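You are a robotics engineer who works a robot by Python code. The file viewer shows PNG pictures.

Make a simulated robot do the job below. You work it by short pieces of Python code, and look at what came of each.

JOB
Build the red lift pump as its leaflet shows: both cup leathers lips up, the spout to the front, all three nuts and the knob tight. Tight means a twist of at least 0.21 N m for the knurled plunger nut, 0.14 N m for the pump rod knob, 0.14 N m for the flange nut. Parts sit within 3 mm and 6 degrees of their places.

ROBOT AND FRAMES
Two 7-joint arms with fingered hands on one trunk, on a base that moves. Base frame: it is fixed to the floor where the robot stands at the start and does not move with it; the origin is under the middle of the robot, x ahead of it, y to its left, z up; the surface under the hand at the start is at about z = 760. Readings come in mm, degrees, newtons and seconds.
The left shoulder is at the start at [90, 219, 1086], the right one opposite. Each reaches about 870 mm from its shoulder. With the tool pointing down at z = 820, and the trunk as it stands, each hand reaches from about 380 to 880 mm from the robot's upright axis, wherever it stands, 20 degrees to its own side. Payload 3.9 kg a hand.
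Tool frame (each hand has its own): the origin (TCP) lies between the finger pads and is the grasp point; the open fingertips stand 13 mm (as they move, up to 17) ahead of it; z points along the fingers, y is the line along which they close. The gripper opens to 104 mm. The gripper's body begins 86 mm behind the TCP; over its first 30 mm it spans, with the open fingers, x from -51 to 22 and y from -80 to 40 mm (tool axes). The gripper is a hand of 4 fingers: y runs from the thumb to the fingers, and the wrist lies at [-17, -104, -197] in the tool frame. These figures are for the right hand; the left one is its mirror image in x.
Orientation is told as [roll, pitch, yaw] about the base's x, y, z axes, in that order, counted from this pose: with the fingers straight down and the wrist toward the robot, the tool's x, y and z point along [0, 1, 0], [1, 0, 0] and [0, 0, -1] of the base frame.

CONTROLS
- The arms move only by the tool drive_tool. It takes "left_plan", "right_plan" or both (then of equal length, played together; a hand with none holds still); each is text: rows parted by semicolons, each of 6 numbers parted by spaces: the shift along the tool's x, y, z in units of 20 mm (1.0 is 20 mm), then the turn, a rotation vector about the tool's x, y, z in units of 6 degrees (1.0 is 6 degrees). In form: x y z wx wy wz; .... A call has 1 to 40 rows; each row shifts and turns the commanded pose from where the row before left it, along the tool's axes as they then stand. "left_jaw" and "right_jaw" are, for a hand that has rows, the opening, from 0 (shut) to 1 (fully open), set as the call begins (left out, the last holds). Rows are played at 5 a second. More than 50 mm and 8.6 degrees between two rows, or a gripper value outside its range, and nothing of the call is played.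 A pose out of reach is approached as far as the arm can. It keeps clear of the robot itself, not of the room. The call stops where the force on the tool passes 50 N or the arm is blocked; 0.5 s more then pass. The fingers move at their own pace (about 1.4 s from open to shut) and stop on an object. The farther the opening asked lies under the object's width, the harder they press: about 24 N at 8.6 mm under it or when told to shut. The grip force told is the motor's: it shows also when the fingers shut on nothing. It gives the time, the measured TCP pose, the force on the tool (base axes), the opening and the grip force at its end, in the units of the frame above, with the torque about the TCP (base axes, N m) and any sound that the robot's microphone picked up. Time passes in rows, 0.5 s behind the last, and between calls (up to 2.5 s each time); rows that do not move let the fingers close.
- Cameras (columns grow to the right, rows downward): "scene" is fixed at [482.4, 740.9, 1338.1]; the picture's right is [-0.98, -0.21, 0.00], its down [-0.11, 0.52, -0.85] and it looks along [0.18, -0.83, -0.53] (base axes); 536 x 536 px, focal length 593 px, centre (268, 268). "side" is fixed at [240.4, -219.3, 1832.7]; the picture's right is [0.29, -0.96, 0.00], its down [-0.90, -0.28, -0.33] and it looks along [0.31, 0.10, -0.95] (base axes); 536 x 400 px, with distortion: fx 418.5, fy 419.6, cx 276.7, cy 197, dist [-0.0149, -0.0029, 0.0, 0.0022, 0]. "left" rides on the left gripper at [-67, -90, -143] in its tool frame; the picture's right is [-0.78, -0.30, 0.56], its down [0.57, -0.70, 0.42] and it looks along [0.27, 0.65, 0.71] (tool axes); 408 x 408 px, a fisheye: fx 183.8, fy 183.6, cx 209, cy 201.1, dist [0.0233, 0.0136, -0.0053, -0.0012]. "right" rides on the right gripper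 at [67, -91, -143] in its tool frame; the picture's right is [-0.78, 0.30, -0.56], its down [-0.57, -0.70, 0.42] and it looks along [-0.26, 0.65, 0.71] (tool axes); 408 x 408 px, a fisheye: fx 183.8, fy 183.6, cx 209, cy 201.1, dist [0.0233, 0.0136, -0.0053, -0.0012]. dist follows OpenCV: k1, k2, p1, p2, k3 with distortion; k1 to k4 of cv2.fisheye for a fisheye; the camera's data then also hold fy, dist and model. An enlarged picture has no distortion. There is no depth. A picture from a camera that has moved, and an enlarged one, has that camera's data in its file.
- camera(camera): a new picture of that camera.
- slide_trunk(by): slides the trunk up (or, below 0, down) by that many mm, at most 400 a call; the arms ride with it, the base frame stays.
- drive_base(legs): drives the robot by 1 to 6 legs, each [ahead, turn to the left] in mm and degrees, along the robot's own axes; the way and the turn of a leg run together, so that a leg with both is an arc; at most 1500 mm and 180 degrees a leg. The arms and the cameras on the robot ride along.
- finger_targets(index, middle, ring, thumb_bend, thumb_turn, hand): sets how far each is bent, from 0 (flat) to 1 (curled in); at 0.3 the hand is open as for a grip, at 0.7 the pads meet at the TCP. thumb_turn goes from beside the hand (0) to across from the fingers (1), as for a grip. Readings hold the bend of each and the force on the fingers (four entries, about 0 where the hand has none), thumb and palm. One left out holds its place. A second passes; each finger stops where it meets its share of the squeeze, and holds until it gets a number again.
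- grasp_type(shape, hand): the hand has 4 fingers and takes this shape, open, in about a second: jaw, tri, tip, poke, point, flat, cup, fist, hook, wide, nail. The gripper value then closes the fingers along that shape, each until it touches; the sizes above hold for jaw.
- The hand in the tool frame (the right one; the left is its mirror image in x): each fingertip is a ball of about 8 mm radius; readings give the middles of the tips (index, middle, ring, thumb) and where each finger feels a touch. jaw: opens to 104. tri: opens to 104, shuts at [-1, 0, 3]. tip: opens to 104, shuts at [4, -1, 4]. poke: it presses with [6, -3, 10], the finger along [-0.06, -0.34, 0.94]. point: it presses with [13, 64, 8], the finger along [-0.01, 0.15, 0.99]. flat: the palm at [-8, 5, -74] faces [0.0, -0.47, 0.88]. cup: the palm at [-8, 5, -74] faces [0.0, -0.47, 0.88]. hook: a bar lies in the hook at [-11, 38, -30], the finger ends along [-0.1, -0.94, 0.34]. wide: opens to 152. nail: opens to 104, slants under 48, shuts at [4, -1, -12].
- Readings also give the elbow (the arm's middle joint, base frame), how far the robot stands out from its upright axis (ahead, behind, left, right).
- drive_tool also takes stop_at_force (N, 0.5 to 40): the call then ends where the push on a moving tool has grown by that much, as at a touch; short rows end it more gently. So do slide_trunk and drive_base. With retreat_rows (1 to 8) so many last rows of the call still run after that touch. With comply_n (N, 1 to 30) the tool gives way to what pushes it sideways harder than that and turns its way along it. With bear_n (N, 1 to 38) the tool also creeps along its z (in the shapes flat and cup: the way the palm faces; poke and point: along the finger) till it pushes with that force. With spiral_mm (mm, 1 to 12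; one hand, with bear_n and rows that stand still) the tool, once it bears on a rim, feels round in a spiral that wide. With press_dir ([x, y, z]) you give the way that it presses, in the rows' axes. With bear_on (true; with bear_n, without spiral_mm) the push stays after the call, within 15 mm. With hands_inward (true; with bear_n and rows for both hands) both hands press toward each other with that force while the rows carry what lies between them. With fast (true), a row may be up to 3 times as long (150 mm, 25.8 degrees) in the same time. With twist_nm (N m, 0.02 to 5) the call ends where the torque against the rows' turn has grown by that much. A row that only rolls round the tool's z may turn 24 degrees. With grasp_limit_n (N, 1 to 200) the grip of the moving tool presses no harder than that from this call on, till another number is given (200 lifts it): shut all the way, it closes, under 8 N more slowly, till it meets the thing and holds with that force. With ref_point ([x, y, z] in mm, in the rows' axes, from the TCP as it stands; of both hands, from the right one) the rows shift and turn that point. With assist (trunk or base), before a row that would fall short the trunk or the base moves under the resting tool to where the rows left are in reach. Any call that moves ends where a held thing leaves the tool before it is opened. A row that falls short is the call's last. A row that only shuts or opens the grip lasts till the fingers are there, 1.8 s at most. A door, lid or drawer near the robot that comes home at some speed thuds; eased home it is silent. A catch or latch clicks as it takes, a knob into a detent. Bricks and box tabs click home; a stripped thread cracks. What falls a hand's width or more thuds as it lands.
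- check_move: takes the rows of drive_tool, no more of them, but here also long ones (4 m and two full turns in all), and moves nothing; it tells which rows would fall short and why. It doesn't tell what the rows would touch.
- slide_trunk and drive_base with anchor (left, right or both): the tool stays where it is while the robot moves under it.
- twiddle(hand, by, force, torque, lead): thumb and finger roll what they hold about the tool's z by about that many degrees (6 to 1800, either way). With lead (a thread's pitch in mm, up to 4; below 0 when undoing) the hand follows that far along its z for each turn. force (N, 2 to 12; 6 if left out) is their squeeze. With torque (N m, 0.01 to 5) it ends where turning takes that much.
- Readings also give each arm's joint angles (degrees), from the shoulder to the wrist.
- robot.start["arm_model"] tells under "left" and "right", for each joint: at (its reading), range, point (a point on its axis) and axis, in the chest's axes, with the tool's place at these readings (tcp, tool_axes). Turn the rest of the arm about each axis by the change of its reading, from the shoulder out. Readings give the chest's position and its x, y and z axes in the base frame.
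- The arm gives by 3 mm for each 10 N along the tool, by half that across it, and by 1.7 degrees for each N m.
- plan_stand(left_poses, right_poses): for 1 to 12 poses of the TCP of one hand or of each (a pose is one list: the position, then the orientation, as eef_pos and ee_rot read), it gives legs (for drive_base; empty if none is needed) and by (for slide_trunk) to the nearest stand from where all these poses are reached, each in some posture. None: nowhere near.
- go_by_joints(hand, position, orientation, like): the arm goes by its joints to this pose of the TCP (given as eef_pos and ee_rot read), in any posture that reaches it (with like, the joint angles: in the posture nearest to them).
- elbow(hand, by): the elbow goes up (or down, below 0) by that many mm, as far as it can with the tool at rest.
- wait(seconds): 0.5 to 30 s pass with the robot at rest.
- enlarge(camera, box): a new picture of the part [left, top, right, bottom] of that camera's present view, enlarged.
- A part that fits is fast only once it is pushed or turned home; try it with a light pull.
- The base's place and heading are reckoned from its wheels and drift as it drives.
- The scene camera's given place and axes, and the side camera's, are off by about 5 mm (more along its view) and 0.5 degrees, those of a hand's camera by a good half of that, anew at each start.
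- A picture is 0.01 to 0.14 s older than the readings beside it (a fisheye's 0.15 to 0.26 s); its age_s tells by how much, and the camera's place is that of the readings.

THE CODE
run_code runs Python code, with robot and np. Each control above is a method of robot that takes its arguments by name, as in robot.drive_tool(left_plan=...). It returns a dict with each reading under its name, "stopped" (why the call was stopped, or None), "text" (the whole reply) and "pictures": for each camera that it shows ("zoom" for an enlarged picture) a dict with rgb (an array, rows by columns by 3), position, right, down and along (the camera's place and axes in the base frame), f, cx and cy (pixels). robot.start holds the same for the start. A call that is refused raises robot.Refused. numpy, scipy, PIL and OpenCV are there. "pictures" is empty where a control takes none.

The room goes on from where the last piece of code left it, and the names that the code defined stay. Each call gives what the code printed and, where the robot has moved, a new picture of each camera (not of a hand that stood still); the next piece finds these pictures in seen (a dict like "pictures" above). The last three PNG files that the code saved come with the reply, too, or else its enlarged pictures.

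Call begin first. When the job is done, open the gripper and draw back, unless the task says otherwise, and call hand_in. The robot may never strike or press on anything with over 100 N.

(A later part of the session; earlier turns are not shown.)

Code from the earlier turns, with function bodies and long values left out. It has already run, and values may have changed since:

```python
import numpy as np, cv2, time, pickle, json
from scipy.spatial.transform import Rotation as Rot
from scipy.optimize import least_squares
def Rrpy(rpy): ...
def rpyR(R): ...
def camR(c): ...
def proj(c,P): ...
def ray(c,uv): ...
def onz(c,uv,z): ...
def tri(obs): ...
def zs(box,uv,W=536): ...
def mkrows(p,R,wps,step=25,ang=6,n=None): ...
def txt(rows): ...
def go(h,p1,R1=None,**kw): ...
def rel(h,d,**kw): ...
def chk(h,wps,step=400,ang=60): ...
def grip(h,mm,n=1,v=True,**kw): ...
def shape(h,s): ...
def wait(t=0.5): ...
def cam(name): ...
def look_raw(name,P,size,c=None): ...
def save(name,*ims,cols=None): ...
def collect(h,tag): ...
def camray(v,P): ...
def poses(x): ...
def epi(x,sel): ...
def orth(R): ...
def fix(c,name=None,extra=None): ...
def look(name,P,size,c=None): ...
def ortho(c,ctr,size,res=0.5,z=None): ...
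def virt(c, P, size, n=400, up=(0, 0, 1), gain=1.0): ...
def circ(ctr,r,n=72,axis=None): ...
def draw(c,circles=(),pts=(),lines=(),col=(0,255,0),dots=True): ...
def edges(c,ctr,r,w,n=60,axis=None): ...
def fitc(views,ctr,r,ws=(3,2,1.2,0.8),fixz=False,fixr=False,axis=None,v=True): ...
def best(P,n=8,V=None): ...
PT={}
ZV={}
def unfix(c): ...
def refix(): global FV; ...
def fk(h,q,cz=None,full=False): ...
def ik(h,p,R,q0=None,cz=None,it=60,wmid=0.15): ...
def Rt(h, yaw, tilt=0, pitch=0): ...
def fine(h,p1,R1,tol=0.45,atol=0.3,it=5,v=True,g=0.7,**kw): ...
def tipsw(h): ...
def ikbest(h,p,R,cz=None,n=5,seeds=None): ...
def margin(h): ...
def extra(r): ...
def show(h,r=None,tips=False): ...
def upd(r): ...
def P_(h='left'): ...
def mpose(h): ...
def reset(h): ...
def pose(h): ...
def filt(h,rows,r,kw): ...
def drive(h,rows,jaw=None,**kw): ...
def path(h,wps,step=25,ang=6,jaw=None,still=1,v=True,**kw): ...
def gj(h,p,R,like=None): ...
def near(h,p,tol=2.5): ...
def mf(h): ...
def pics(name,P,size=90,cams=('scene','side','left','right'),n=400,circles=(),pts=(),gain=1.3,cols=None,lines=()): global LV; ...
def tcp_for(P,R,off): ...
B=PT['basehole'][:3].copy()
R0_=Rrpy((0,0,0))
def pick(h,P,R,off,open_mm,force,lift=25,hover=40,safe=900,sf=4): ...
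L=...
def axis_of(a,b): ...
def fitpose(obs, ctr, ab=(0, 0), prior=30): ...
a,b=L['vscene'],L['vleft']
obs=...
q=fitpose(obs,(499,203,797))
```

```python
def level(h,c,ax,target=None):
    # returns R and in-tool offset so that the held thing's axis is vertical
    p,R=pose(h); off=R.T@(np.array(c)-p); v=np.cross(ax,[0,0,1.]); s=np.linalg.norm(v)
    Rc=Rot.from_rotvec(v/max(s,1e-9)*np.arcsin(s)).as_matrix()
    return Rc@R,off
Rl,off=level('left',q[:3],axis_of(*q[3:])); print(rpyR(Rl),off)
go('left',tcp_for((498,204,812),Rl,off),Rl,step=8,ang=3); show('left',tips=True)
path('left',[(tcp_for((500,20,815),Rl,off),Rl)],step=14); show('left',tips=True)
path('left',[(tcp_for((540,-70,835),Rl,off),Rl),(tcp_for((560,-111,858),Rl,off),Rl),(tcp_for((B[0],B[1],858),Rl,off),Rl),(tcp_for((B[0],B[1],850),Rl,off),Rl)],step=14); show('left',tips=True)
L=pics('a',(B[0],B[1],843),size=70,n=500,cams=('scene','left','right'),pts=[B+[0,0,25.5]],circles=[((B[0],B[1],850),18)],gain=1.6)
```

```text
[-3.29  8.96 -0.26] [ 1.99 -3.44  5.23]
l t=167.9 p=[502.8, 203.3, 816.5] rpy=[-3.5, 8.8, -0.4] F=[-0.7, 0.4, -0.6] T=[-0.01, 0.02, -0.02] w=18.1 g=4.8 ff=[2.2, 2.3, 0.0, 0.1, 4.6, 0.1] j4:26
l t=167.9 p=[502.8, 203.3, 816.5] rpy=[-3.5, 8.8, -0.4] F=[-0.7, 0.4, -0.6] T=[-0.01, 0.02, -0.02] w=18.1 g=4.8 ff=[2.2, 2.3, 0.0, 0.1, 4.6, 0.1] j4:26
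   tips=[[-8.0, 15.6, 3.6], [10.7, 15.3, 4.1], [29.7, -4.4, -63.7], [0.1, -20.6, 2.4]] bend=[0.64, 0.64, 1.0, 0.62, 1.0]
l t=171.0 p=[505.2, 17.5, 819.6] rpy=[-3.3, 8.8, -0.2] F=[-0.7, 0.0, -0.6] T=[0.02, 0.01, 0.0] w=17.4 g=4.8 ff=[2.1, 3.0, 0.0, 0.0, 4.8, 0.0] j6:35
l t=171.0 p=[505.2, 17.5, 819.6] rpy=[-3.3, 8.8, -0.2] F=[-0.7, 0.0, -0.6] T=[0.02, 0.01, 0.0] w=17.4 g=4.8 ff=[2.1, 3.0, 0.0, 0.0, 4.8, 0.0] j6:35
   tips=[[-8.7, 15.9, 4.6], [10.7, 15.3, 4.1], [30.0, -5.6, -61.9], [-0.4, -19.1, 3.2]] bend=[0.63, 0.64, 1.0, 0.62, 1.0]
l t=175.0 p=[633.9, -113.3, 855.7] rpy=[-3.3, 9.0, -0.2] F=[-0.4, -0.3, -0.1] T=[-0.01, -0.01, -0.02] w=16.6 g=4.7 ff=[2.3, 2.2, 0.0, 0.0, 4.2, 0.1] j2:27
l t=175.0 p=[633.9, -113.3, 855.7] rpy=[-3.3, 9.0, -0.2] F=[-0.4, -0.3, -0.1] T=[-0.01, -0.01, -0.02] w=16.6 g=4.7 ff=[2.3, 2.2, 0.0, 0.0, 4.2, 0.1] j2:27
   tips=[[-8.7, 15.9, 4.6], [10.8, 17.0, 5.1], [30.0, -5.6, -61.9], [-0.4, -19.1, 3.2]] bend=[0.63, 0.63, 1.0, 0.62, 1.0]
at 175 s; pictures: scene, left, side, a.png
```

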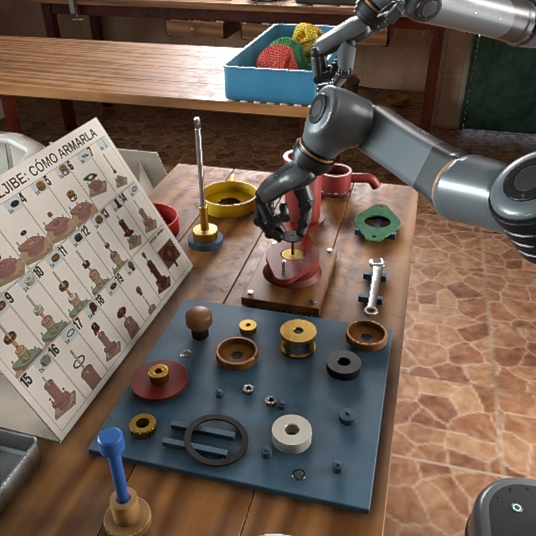

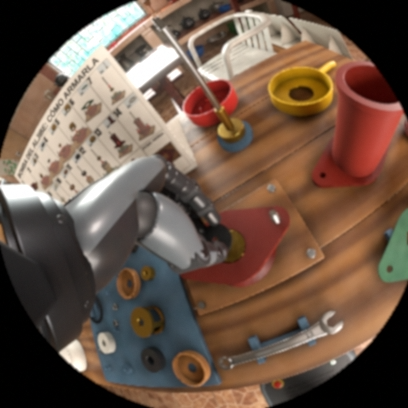

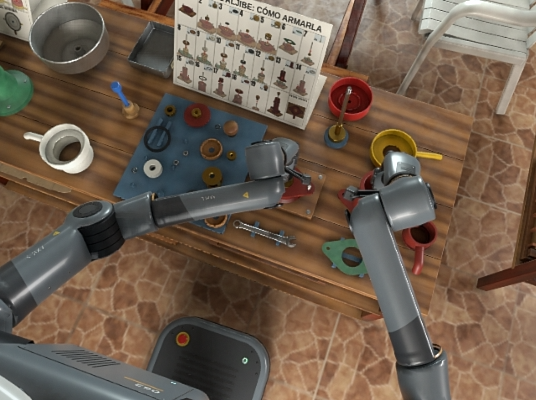

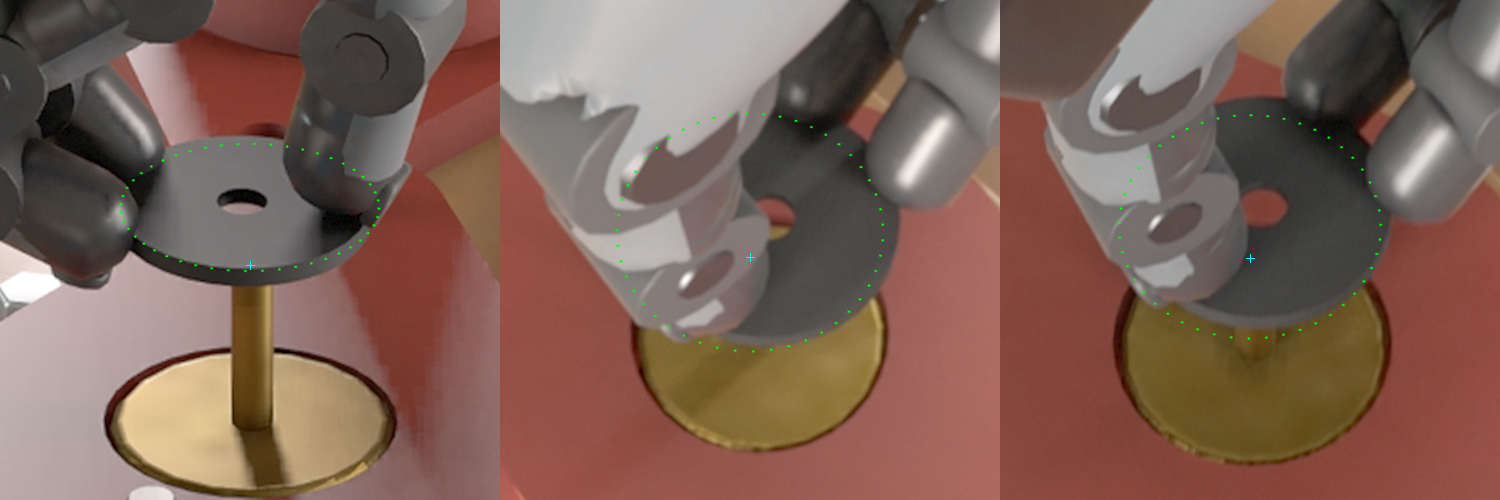

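```python
def reg(c,circles,ws=(2,1.2,.7),v=True):
    # shift a hand camera across its view so that known circles fit
    c=dict(c); p0=c['position'].copy(); a=np.array(circles[0][0])-p0; a/=np.linalg.norm(a)
    for w in ws:
        D=[];Cc=[];rr=[];W_=[]
        for ctr,r in circles:
            P,st=edges(c,ctr,r,w); D.append(P-c['position']); Cc+=[ctr]*len(P); rr+=[r]*len(P); W_.append(np.minimum(st/.12,1))
        D=np.vstack(D);Cc=np.array(Cc);rr=np.array(rr);W_=np.concatenate(W_)
        def res(d):
            C=p0+d; X=C+D*((Cc[:,2]-C[2])/D[:,2])[:,None]
            return np.r_[(np.linalg.norm(X-Cc,axis=1)-rr)*W_,d*0.15,(d@a)*1]
        d=least_squares(res,c['position']-p0,loss='cauchy',f_scale=.25).x; c['position']=p0+d
    if v: print('reg',c.get('name'),d,len(D))
    return c
def regv(L,names,circles):
    for n in names:
        L[n]=reg(L[n],circles); L['v'+n]['position']=L[n]['position']
regv(L,['left','right'],[(B,20.57)])
P,e=tri([(L['vscene'],(242,201)),(L['vleft'],(271,218)),(L['vright'],(262,208))]); print(P,e)
print(onz(L['vscene'],(252,422),815))
save('a',*[draw(L['v'+c],[(P,18),(P,3.5),(B,20.57)]) for c in('scene','left','right')])
```

```text
reg left [-2.72 -1.01  7.58] 42
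reg right [-0.61 -0.19 -0.47] 45
[ 630.08 -110.99  851.11] [0.76, 0.89, 0.14]
[ 627.93 -110.86  815.  ]
at 175 s; pictures: a.png
```

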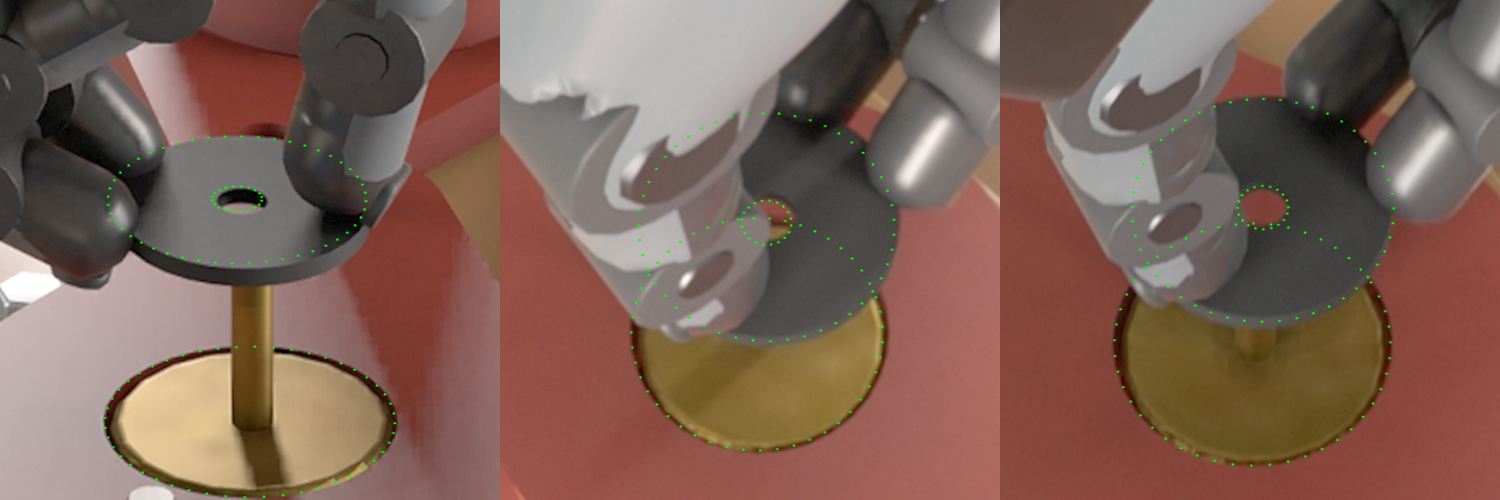

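```python
def reg(c,circles,ws=(2,1.2,.7),v=True):
    c=dict(c); p0=c['position'].copy(); a=np.array(circles[0][0])-p0; a/=np.linalg.norm(a)
    e1=np.cross(a,[0,0,1.]); e1/=np.linalg.norm(e1); E=np.array([e1,np.cross(a,e1)]); d=np.zeros(2)
    for w in ws:
        D=[];Cc=[];rr=[];W_=[]
        for ctr,r in circles:
            P,st=edges(c,ctr,r,w); D.append(P-c['position']); Cc+=[ctr]*len(P); rr+=[r]*len(P); W_.append(np.minimum(st/.12,1))
        D=np.vstack(D);Cc=np.array(Cc);rr=np.array(rr);W_=np.concatenate(W_)
        def res(d):
            C=p0+d@E; X=C+D*((Cc[:,2]-C[2])/D[:,2])[:,None]
            return np.r_[(np.linalg.norm(X-Cc,axis=1)-rr)*W_,d*0.1]
        d=least_squares(res,d,loss='cauchy',f_scale=.25).x; c['position']=p0+d@E
    if v: print('reg',c.get('name'),d@E,len(D))
    return c
rel('left',(-1.7,0.1,-6.5),step=3)
L=pics('a',(B[0],B[1],838),size=60,n=500,cams=('scene','left','right'),gain=1.6)
regv(L,['left','right'],[(B,20.57)])
save('a',*[draw(L['v'+c],[((628,-111.1,844.5),3.5),(B,20.57)]) for c in('scene','left','right')])
```

```text
l t=175.8 p=[632.9, -114.1, 849.0] rpy=[-3.4, 8.8, -0.2] F=[-0.5, -0.5, -1.0] T=[0.01, 0.03, 0.03] w=18.1 g=4.7 ff=[2.4, 2.6, 0.0, 0.1, 4.6, 0.0] j2:27
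reg left [-1.14  0.63 -0.18] 36
reg right [-0.77 -0.49 -0.47] 38
at 176 s; pictures: scene, left, side, a.png
```

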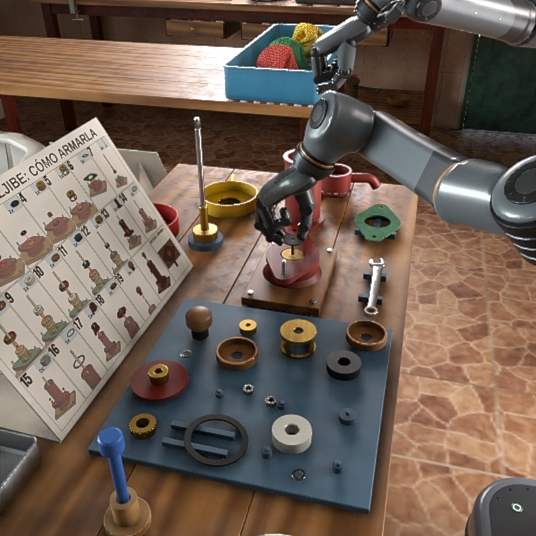

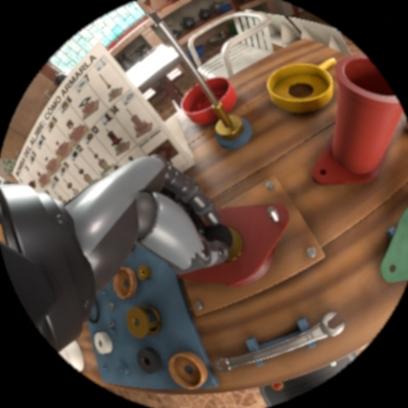

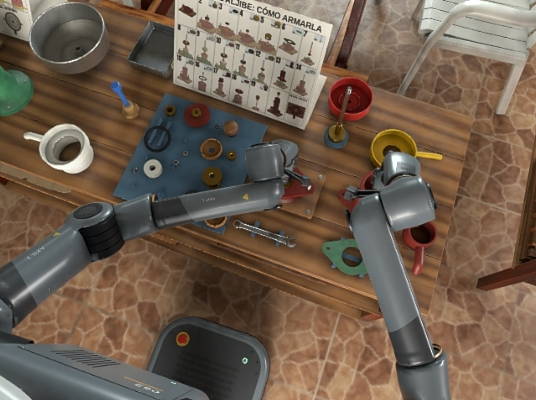

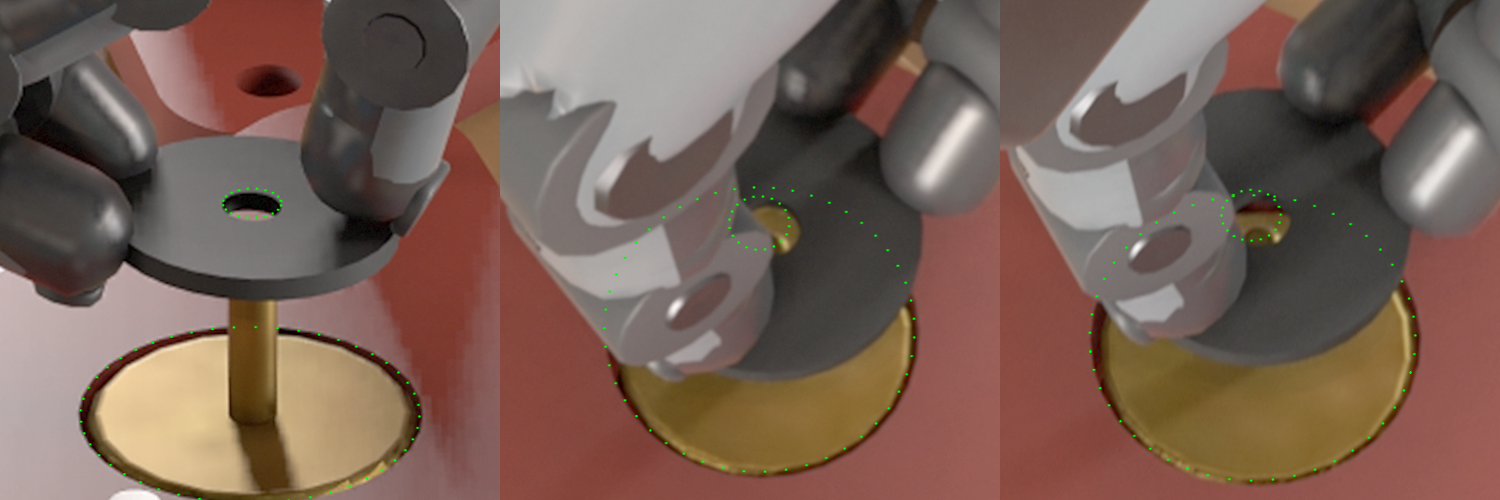

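```python
P,e=tri([(L['vscene'],(252,206)),(L['vleft'],(270,231)),(L['vright'],(261,220))]); print(P,e)
d=np.r_[np.array([628.0,-111.1])-P[:2],0]*0.85
rel('left',d,step=3)
rel('left',(0,0,-7),step=1,stop_at_force=2); show('left',tips=True)
L=pics('a',(B[0],B[1],833),size=60,n=500,cams=('scene','left','right'),gain=1.6)
```

```text
[ 628.48 -112.19  843.6 ] [0.31, 0.23, 0.41]
l t=176.6 p=[632.0, -111.8, 849.1] rpy=[-3.3, 8.8, -0.2] F=[0.7, 0.0, -1.0] T=[0.0, 0.0, 0.0] w=18.8 g=5.2 ff=[2.4, 2.3, 0.0, 0.0, 4.3, 0.0] j2:27
l t=178.4 p=[633.0, -112.3, 841.9] rpy=[-3.3, 8.8, -0.2] F=[0.5, -1.1, 0.3] T=[0.02, -0.04, -0.02] w=17.1 g=5.1 ff=[2.2, 2.0, 0.1, 0.0, 4.1, 0.0] j2:26
l t=178.4 p=[633.0, -112.3, 841.9] rpy=[-3.3, 8.8, -0.2] F=[0.5, -1.1, 0.3] T=[0.02, -0.04, -0.02] w=17.1 g=5.1 ff=[2.2, 2.0, 0.1, 0.0, 4.1, 0.0] j2:26
   tips=[[-8.7, 15.9, 4.6], [10.1, 17.1, 4.2], [30.0, -5.6, -61.9], [1.1, -19.1, 2.8]] bend=[0.64, 0.63, 1.0, 0.62, 1.0]
at 178 s; pictures: scene, left, side, a.png
```

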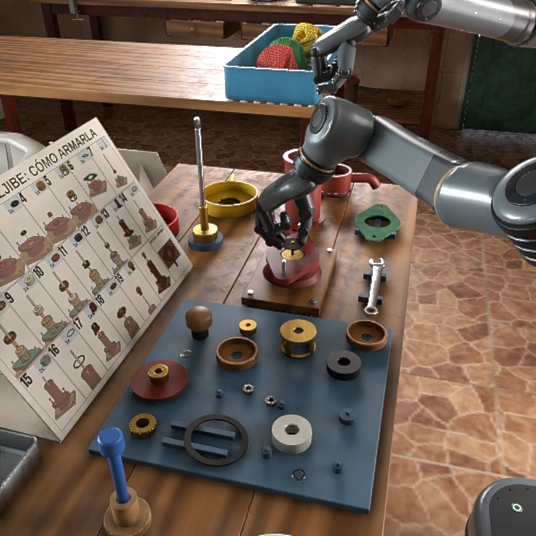

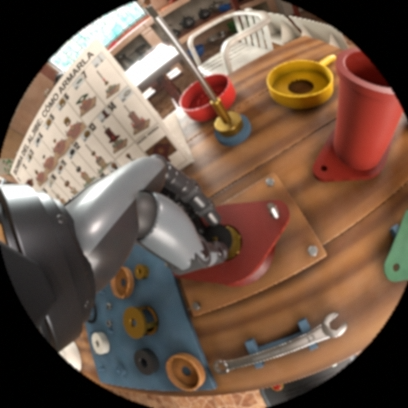

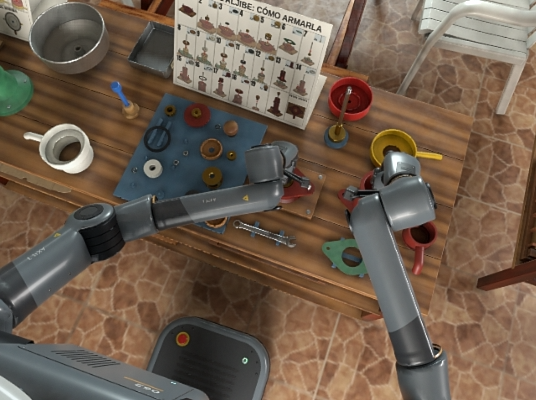

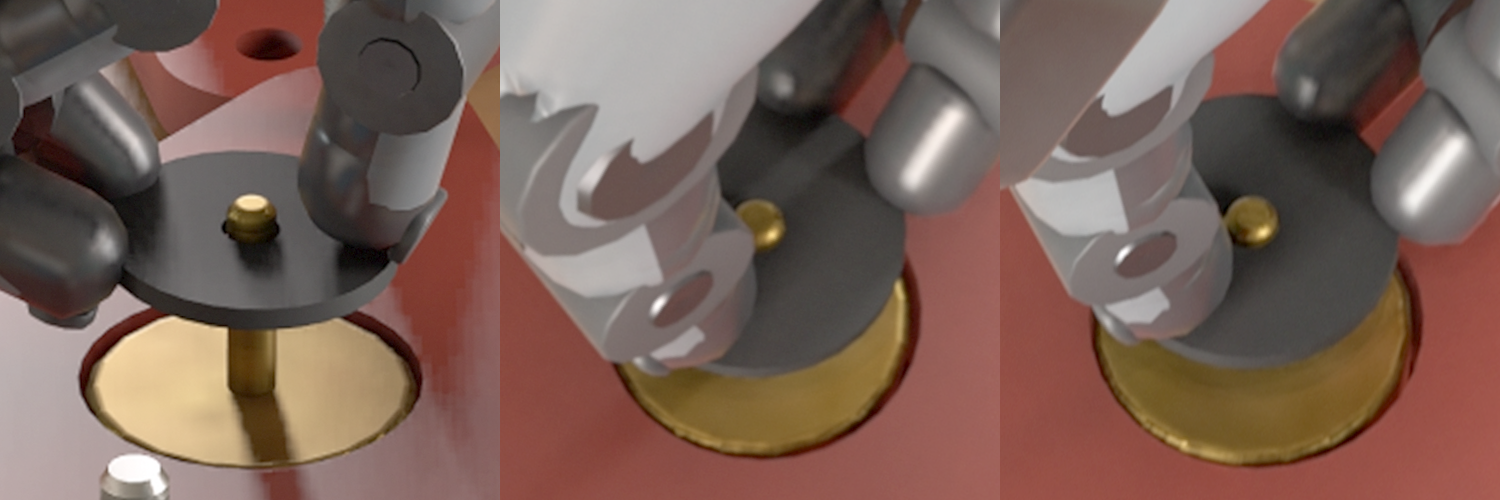

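```python
rel('left',(0,0,-16),step=1.5,stop_at_force=2.5)
grip('left',44,n=3,v=False)
rel('left',(0,0,70),step=15)
L=pics('a',(B[0],B[1],820),size=70,cams=('scene','left'),circles=[(B+[0,0,3],18)])
go('left',(560,30,960),R0_)
csc=cam('scene'); csd=cam('side')
G2={'kn':((746,268,786),16),'knob':((732,77,805),19.5),'ring':((643,273,785),38),'lid':((755.5,192.5,798),13.3),'nut1':((635,181.5,780),4),'nut2':((601.5,196,780),4)}
ims=[]
for k,(p,r) in G2.items():
    ZV[k]=[look('scene',p,120,csc),look('side',p,160,csd)]
for k in ['kn','ring','lid']:
    p,r=G2[k]; PT[k]=fitc(best(p,6)+ZV[k],p,r,ws=(4,3,2,1,.7)); G2[k]=(PT[k][:3],PT[k][3])
for j in (0,1):
    for k,(p,r) in G2.items(): ims.append(draw(virt(ZV[k][j],p,90 if r>5 else 40,250,gain=1.3,up=(0,0,1) if j==0 else (1,0,0)),[(p,r)]))
save('b',*ims,cols=6)
```

```text
>> stopped in row 12 (left hand): the force on the tool changed by as much as was asked; the commanded pose now lies on the row's line, as far along as the tool got
l t=181.4 p=[632.3, -112.7, 826.9] rpy=[-3.3, 8.8, -0.2] F=[0.5, -0.3, 0.2] T=[-0.01, -0.01, 0.02] w=17.1 g=5.0 ff=[2.5, 3.3, 0.0, 0.0, 4.0, 0.0] j2:26 STOP=stopped in row 12 (left hand): the force on the tool changed by as much as was asked; the commanded pose now lies on the row's line, as far along as the tool got
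l t=185.0 p=[631.5, -112.1, 900.7] rpy=[-3.4, 8.8, -0.2] F=[-0.7, 0.0, -0.1] T=[0.01, -0.03, -0.03] w=44.1 g=0.0 ff=[0.1, 0.0, 0.1, 0.0, 0.0, 0.0] j2:29
l t=187.0 p=[560.7, 30.1, 958.3] rpy=[-0.2, 0.0, 0.0] F=[-0.4, 0.6, 0.1] T=[0.0, -0.02, 0.01] w=44.1 g=0.1 ff=[0.0, 0.0, 0.0, 0.1, 0.1, 0.1] j6:23
fit [746.78 272.32 785.48  15.78] n 284 med 0.26
fit [649.82 272.71 777.1   36.88] n 276 med 0.2
fit [755.69 192.79 798.07  13.24] n 418 med 0.17
at 187 s; pictures: scene, left, side, a.png, b.png
```

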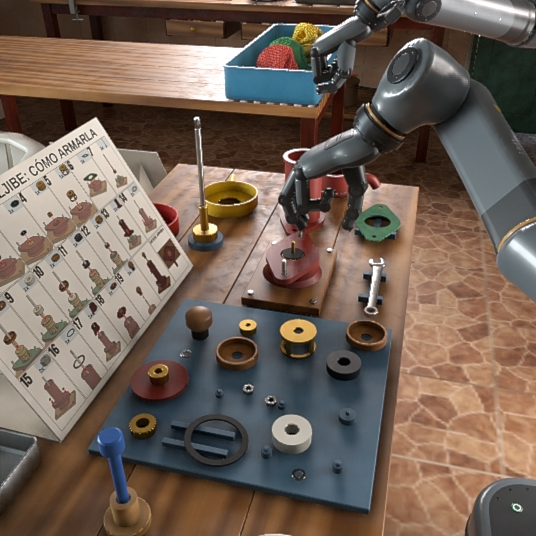

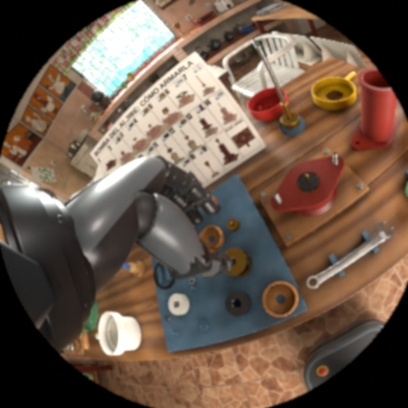

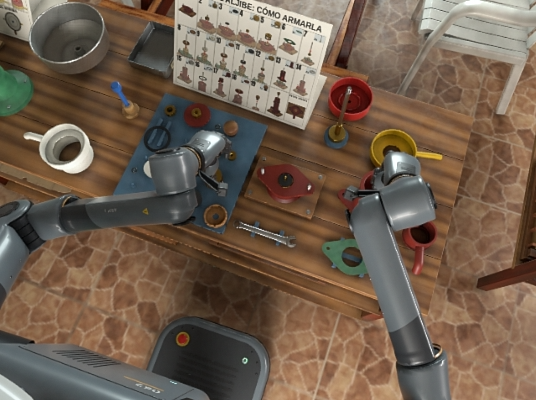

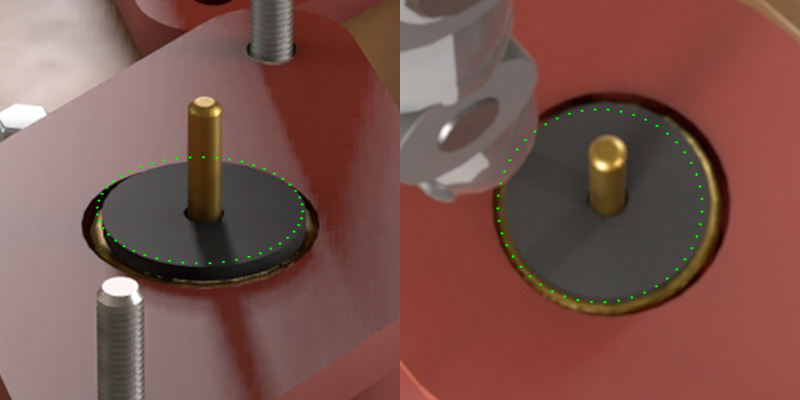

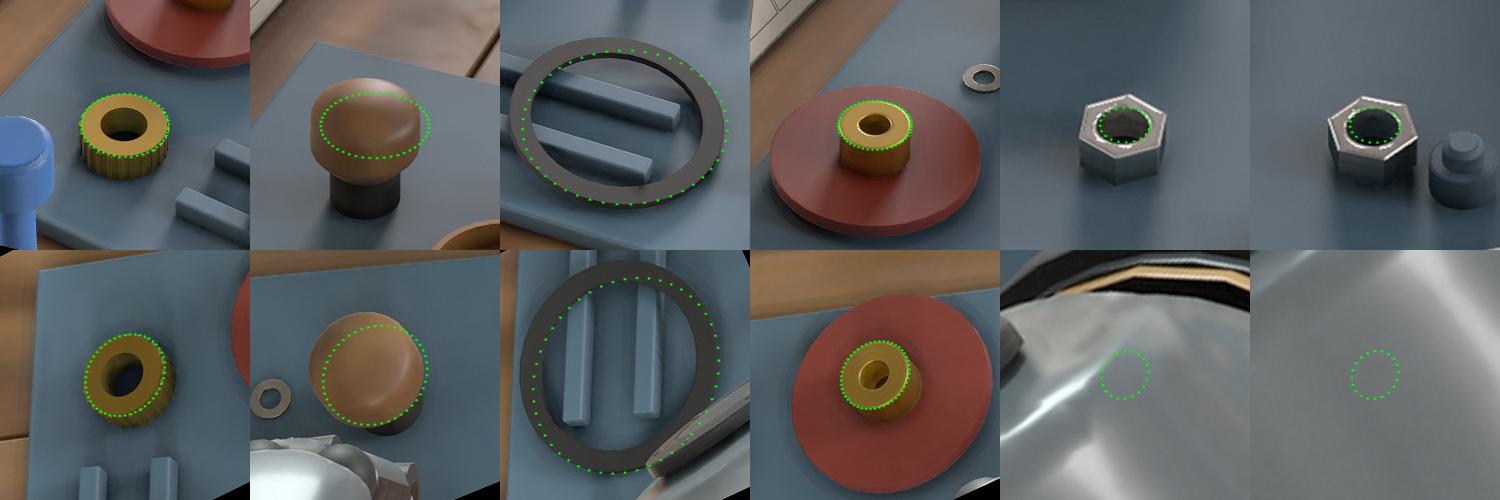

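```python
Rw=Rrpy((0,0,-25))
pick('left',(666.2,56.2,783),Rw,(1.3,1.0,2.2),38,10,lift=15)
p,R=pose('left')
Rw=Rrpy((0,0,-10))
ST_=np.array([627.6,-111.2])
path('left',[((p[0],p[1],885),R),(tcp_for((*ST_,880),Rw,(1.3,1,0)),Rw),(tcp_for((*ST_,858),Rw,(1.3,1,0)),Rw)],step=20)
L=pics('a',(B[0],B[1],842),size=70,n=500,cams=('scene','left','right'),gain=1.6)
regv(L,['left','right'],[(B,20.57)])
q=fitc([L['scene'],L['left'],L['right']],(*ST_,858),13,fixr=True,ws=(2,1.5,1,.7))
save('a',*[draw(L['v'+c],[(q[:3],13),(q[:3]-[0,0,12],13),(B,20.57)],pts=[q[:3]]) for c in('scene','left','right')])
```

```text
l t=192.1 p=[665.5, 56.0, 785.6] rpy=[0.2, 0.1, -24.9] F=[0.4, 0.7, 0.7] T=[0.02, 0.01, -0.02] w=38.1 g=0.1 ff=[0.0, 0.0, 0.0, 0.0, 0.0, 0.0] j2:50
l t=194.0 p=[665.8, 55.9, 785.6] rpy=[0.2, 0.1, -24.9] F=[-0.7, 0.6, -0.5] T=[0.0, -0.02, -0.01] w=17.2 g=8.6 ff=[4.8, 3.3, 0.0, 0.0, 7.8, 0.0] j2:50
   tips=[[-8.4, 16.1, 3.7], [11.6, 13.6, 4.1], [30.1, -6.6, -59.2], [0.6, -18.8, 3.4]] bend=[0.64, 0.65, 0.99, 0.62, 1.0]
l t=194.9 p=[664.7, 56.0, 799.5] rpy=[0.2, 0.0, -24.9] F=[0.1, 0.1, -0.5] T=[0.03, -0.01, -0.03] w=15.1 g=10.8 ff=[5.5, 4.1, 0.0, 0.0, 9.1, 0.0] j2:51
l t=194.9 p=[664.7, 56.0, 799.5] rpy=[0.2, 0.0, -24.9] F=[0.1, 0.1, -0.5] T=[0.03, -0.01, -0.03] w=15.1 g=10.8 ff=[5.5, 4.1, 0.0, 0.0, 9.1, 0.0] j2:51
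   tips=[[-8.4, 16.1, 3.7], [11.6, 13.6, 4.1], [29.8, -4.9, -63.6], [0.6, -18.8, 3.4]] bend=[0.64, 0.65, 1.0, 0.63, 1.0]
l t=198.6 p=[626.8, -112.5, 857.4] rpy=[-0.4, 0.1, -10.3] F=[0.1, 0.0, -0.8] T=[-0.02, -0.02, 0.04] w=15.4 g=9.9 ff=[5.8, 4.1, 0.0, 0.0, 9.4, 0.0] j2:32
reg left [0.22 1.17 0.42] 42
reg right [0.07 1.58 0.72] 50
fit [ 626.79 -110.7   858.06   13.  ] n 121 med 0.24
at 199 s; pictures: scene, left, side, a.png
```

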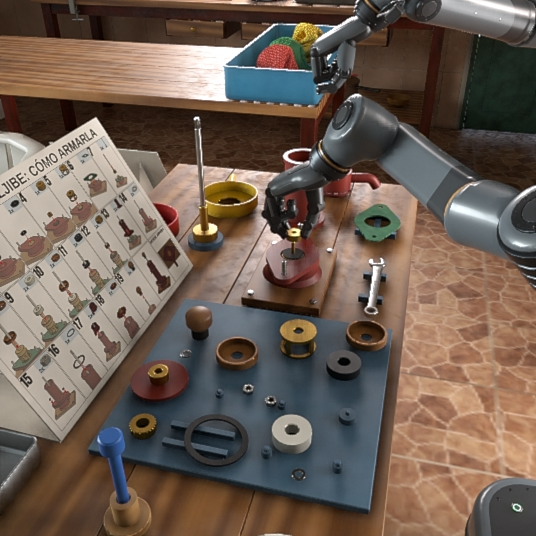

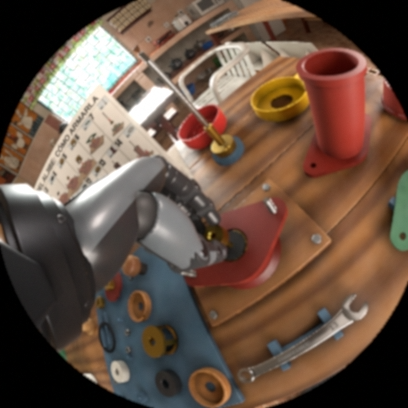

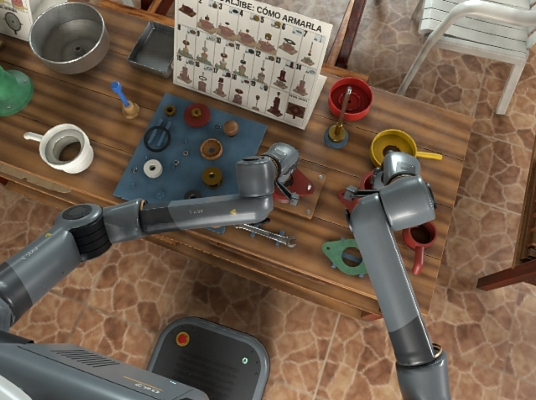

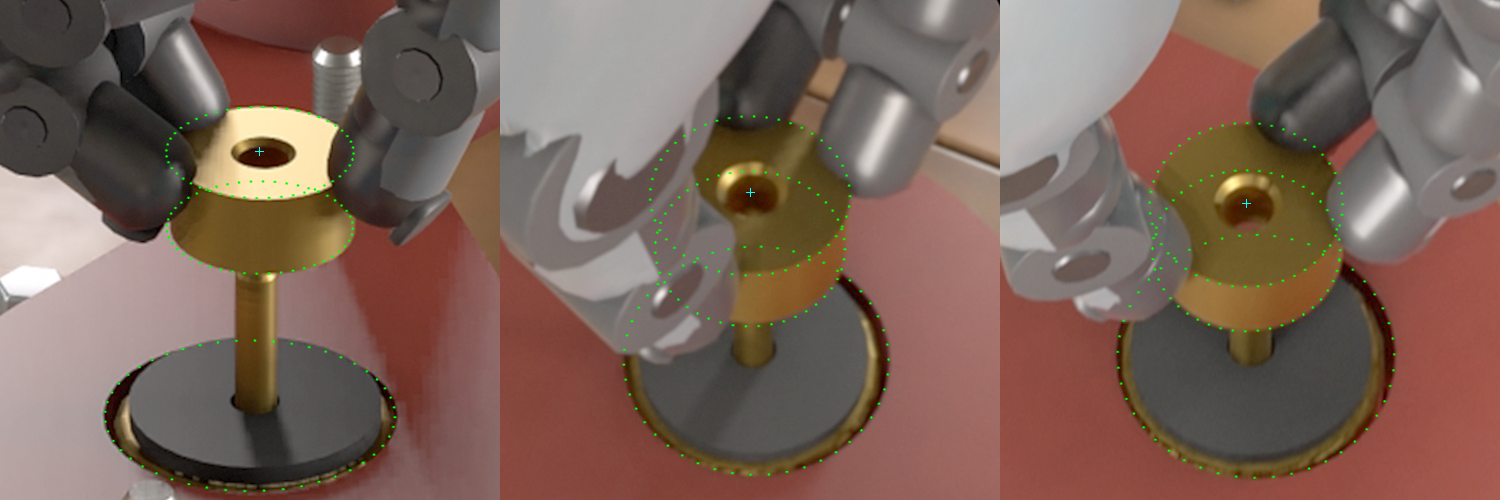

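```python
P,e=tri([(L['vscene'],(263.5,152)),(L['vleft'],(252,191)),(L['vright'],(247,202))]); S_,e2=tri([(L['vscene'],(256,400)),(L['vleft'],(255,349)),(L['vright'],(250,349))]); print(P,e,S_,e2)
rel('left',np.r_[(S_-P)[:2],-2],step=3)
r=rel('left',(0,0,-29),step=1.5,stop_at_force=3)
L=pics('a',(B[0],B[1],828),size=70,cams=('scene','left'),gain=1.6)
```

```text
[ 626.7  -110.8   858.28] [0.45, 0.26, 0.22] [ 627.39 -111.09  817.62] [0.06, 0.28, 0.26]
l t=199.0 p=[626.3, -111.7, 855.3] rpy=[-0.4, 0.1, -10.3] F=[0.7, 0.5, -0.3] T=[-0.03, -0.01, 0.0] w=15.4 g=10.1 ff=[5.9, 4.2, 0.0, 0.1, 9.3, 0.0] j2:31
l t=203.4 p=[626.0, -111.6, 829.2] rpy=[-0.4, 0.0, -10.3] F=[-0.1, 0.2, 2.2] T=[0.0, -0.02, 0.0] w=15.4 g=10.0 ff=[6.1, 4.3, 0.1, 0.0, 10.1, 0.0] j2:30
at 203 s; pictures: scene, left, side, a.png
```

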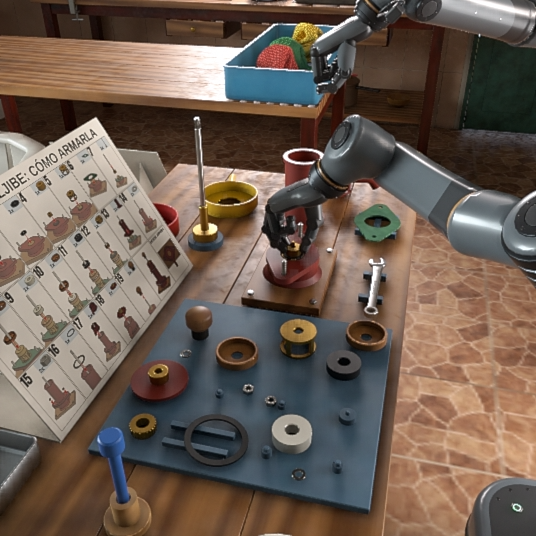

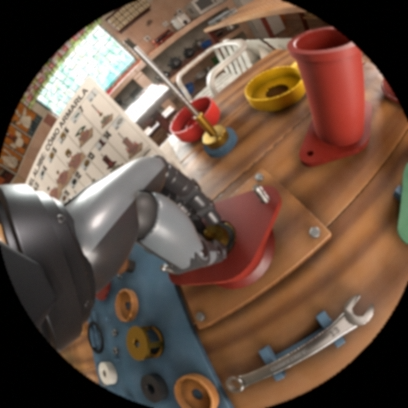

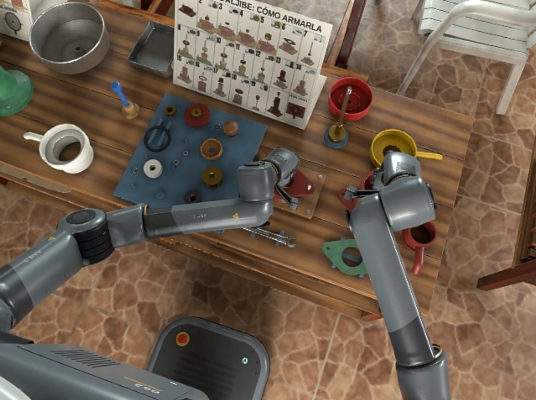

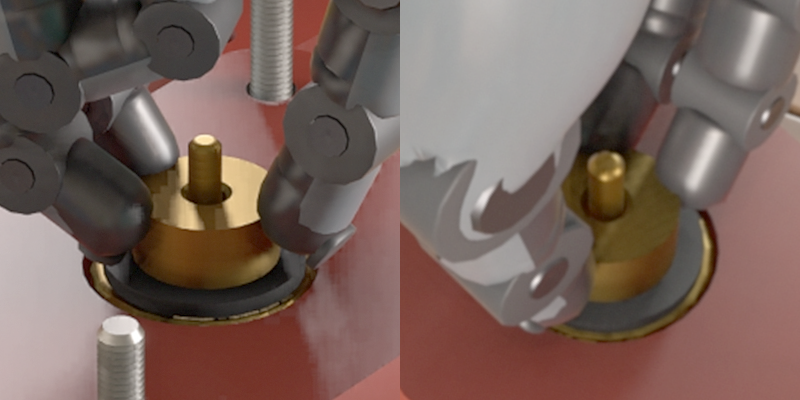

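```python
rel('left',(0,0,0.7),v=False)
grip('left',36,n=3,v=False)
rel('left',(0,0,70),step=15)
L=pics('a',(B[0],B[1],825),size=70,cams=('scene','left'),circles=[(B+[0,0,15],13)])
go('left',(640,170,1000),R0_)
# leaflet plane from two views
csc=cam('scene'); csd=cam('side')
a=fix(csc,'scene'); b=fix(csd,'side')
TR=tri([(a,(96.5,117.5)),(b,(332.5,24.5))]); BR=tri([(a,(192.5,266)),(b,(305,129.5))]); BL=tri([(a,(61,441)),(b,(173.5,83))]); print(TR,BR,BL)
TR,BR,BL=TR[0],BR[0],BL[0]
def leaf(c,u0,u1,v0,v1,n=600):
    U,V=np.meshgrid(np.linspace(u0,u1,n),np.linspace(v1,v0,int(n*(v1-v0)*np.linalg.norm(TR-BR)/((u1-u0)*np.linalg.norm(BR-BL)))))
    P=BL+U[...,None]*(BR-BL)+V[...,None]*(TR-BR); uv=(proj(c,P.reshape(-1,3))-.5).astype(np.float32).reshape(*U.shape,2)
    return cv2.remap(c['rgb'],uv[...,0],uv[...,1],cv2.INTER_CUBIC)
def cell(name,k,n=300):
    i=(k-1)%7; j=(k-1)//7; u0=.02+i*.137; v1=.87-j*.283
    P=BL+(u0+.07)*(BR-BL)+(v1-.14)*(TR-BR); c=look(name,P,110); return leaf(c,u0-.005,u0+.142,v1-.29,v1+.01,n)
save('b',*[cell('left',k) for k in (5,6,7,8,12,17,18,19,20,21)],cols=5)
```

```text
l t=207.2 p=[626.3, -114.6, 899.0] rpy=[-0.4, 0.0, -10.3] F=[0.0, -0.4, 0.4] T=[-0.04, -0.02, 0.03] w=33.9 g=0.1 ff=[0.0, 0.0, 0.0, 0.0, 0.0, 0.1] j2:33
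l t=210.4 p=[638.0, 170.4, 1003.1] rpy=[0.5, -0.2, 0.2] F=[0.1, -0.2, 0.7] T=[-0.01, 0.0, 0.0] w=33.9 g=0.1 ff=[0.0, 0.0, 0.0, 0.0, 0.0, 0.0] j6:31
(array([ 957.72, -123.04, 1028.45]), [1.02, 1.02]) (array([ 810.98, -113.12,  766.8 ]), [0.09, 0.09]) (array([842.82, 305.83, 768.58]), [0.24, 0.24])
at 210 s; pictures: scene, left, side, a.png, b.png
```

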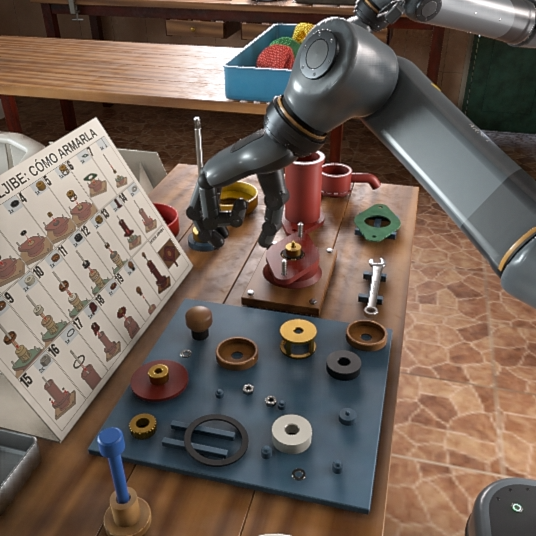

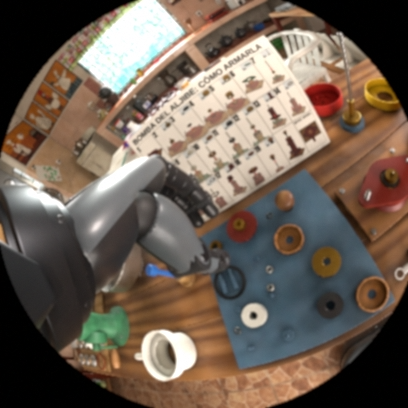

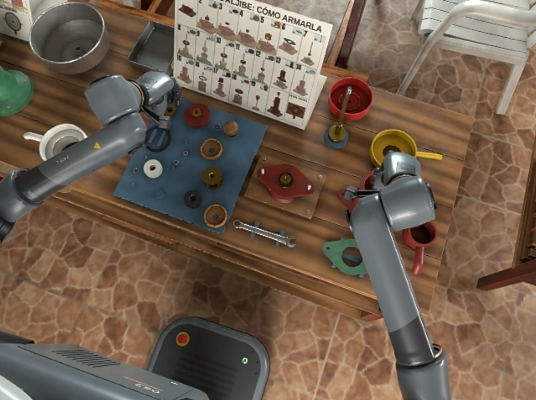

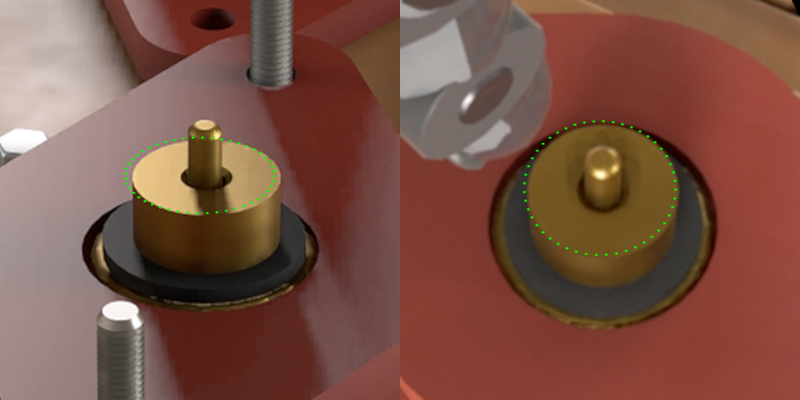

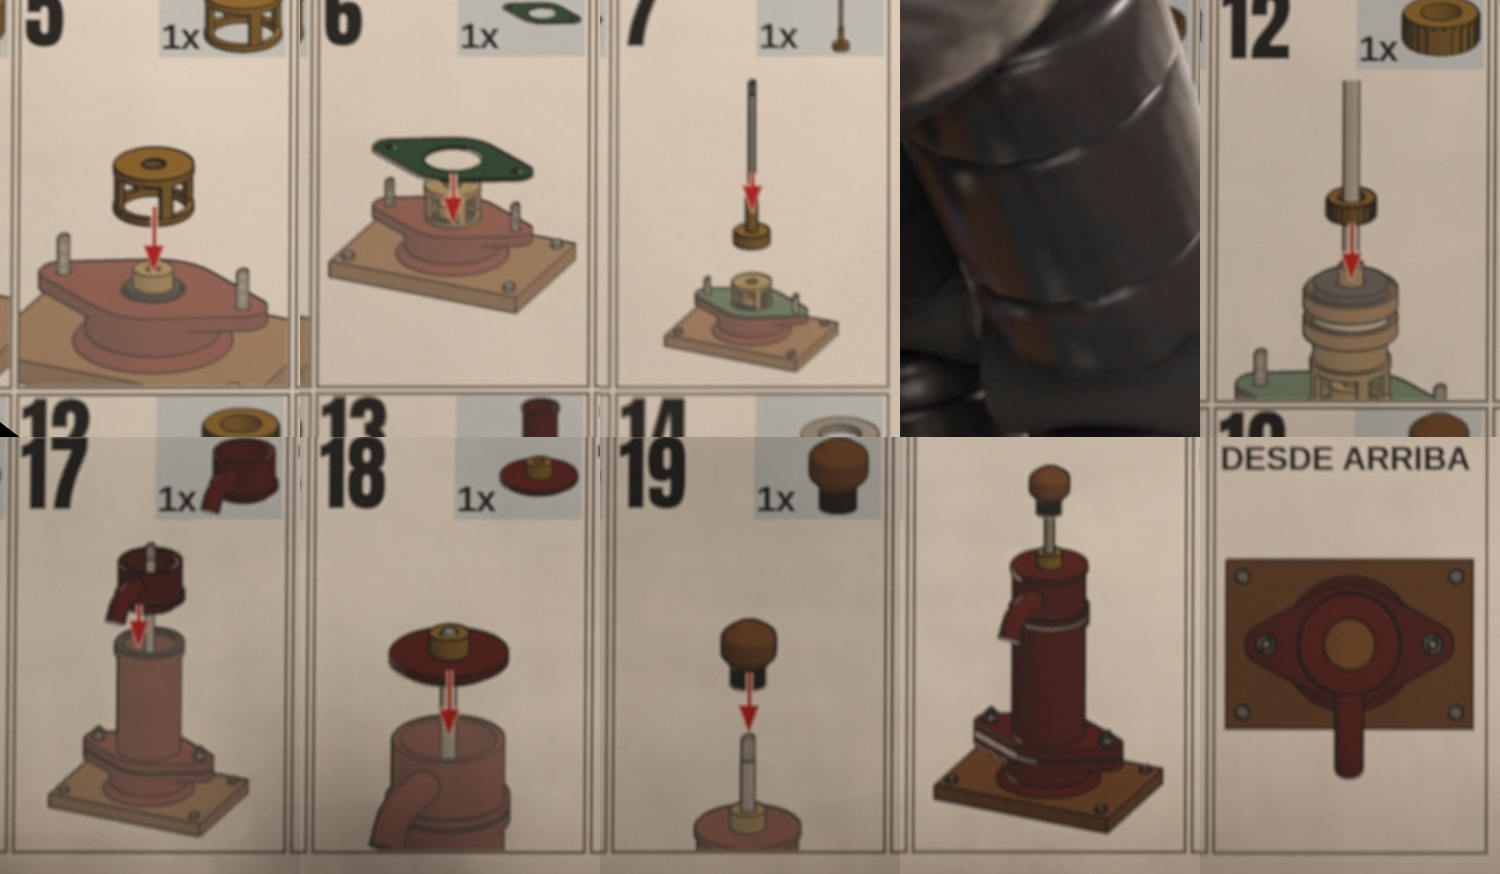

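```python
C=PT['cage'][:3]
vs=[ZV['cage'][0]]+best(C,3)
ims=[]
for v in vs:
    w=virt(v,C-[0,0,15],80,350,gain=1.5)
    ims.append(draw(w,[(C,26),(C-[0,0,5],26)],lines=[(C+[26*np.cos(a),26*np.sin(a),-5],C+[26*np.cos(a),26*np.sin(a),-28]) for a in np.radians([61,151,241,331])]))
save('a',*ims)
ims=[]
for nm,p in (('L',(630.6,-47.2,841)),('R',(625.5,-175,841))):
    for v in [look('scene',p,60),look('side',p,100)]+best(p,2):
        ims.append(draw(virt(v,p,40,300,gain=1.2),[(p,3),((p[0],p[1],815),4.5)]))
save('b',*ims,cols=4)
```

```text
at 210 s; pictures: a.png, b.png
```

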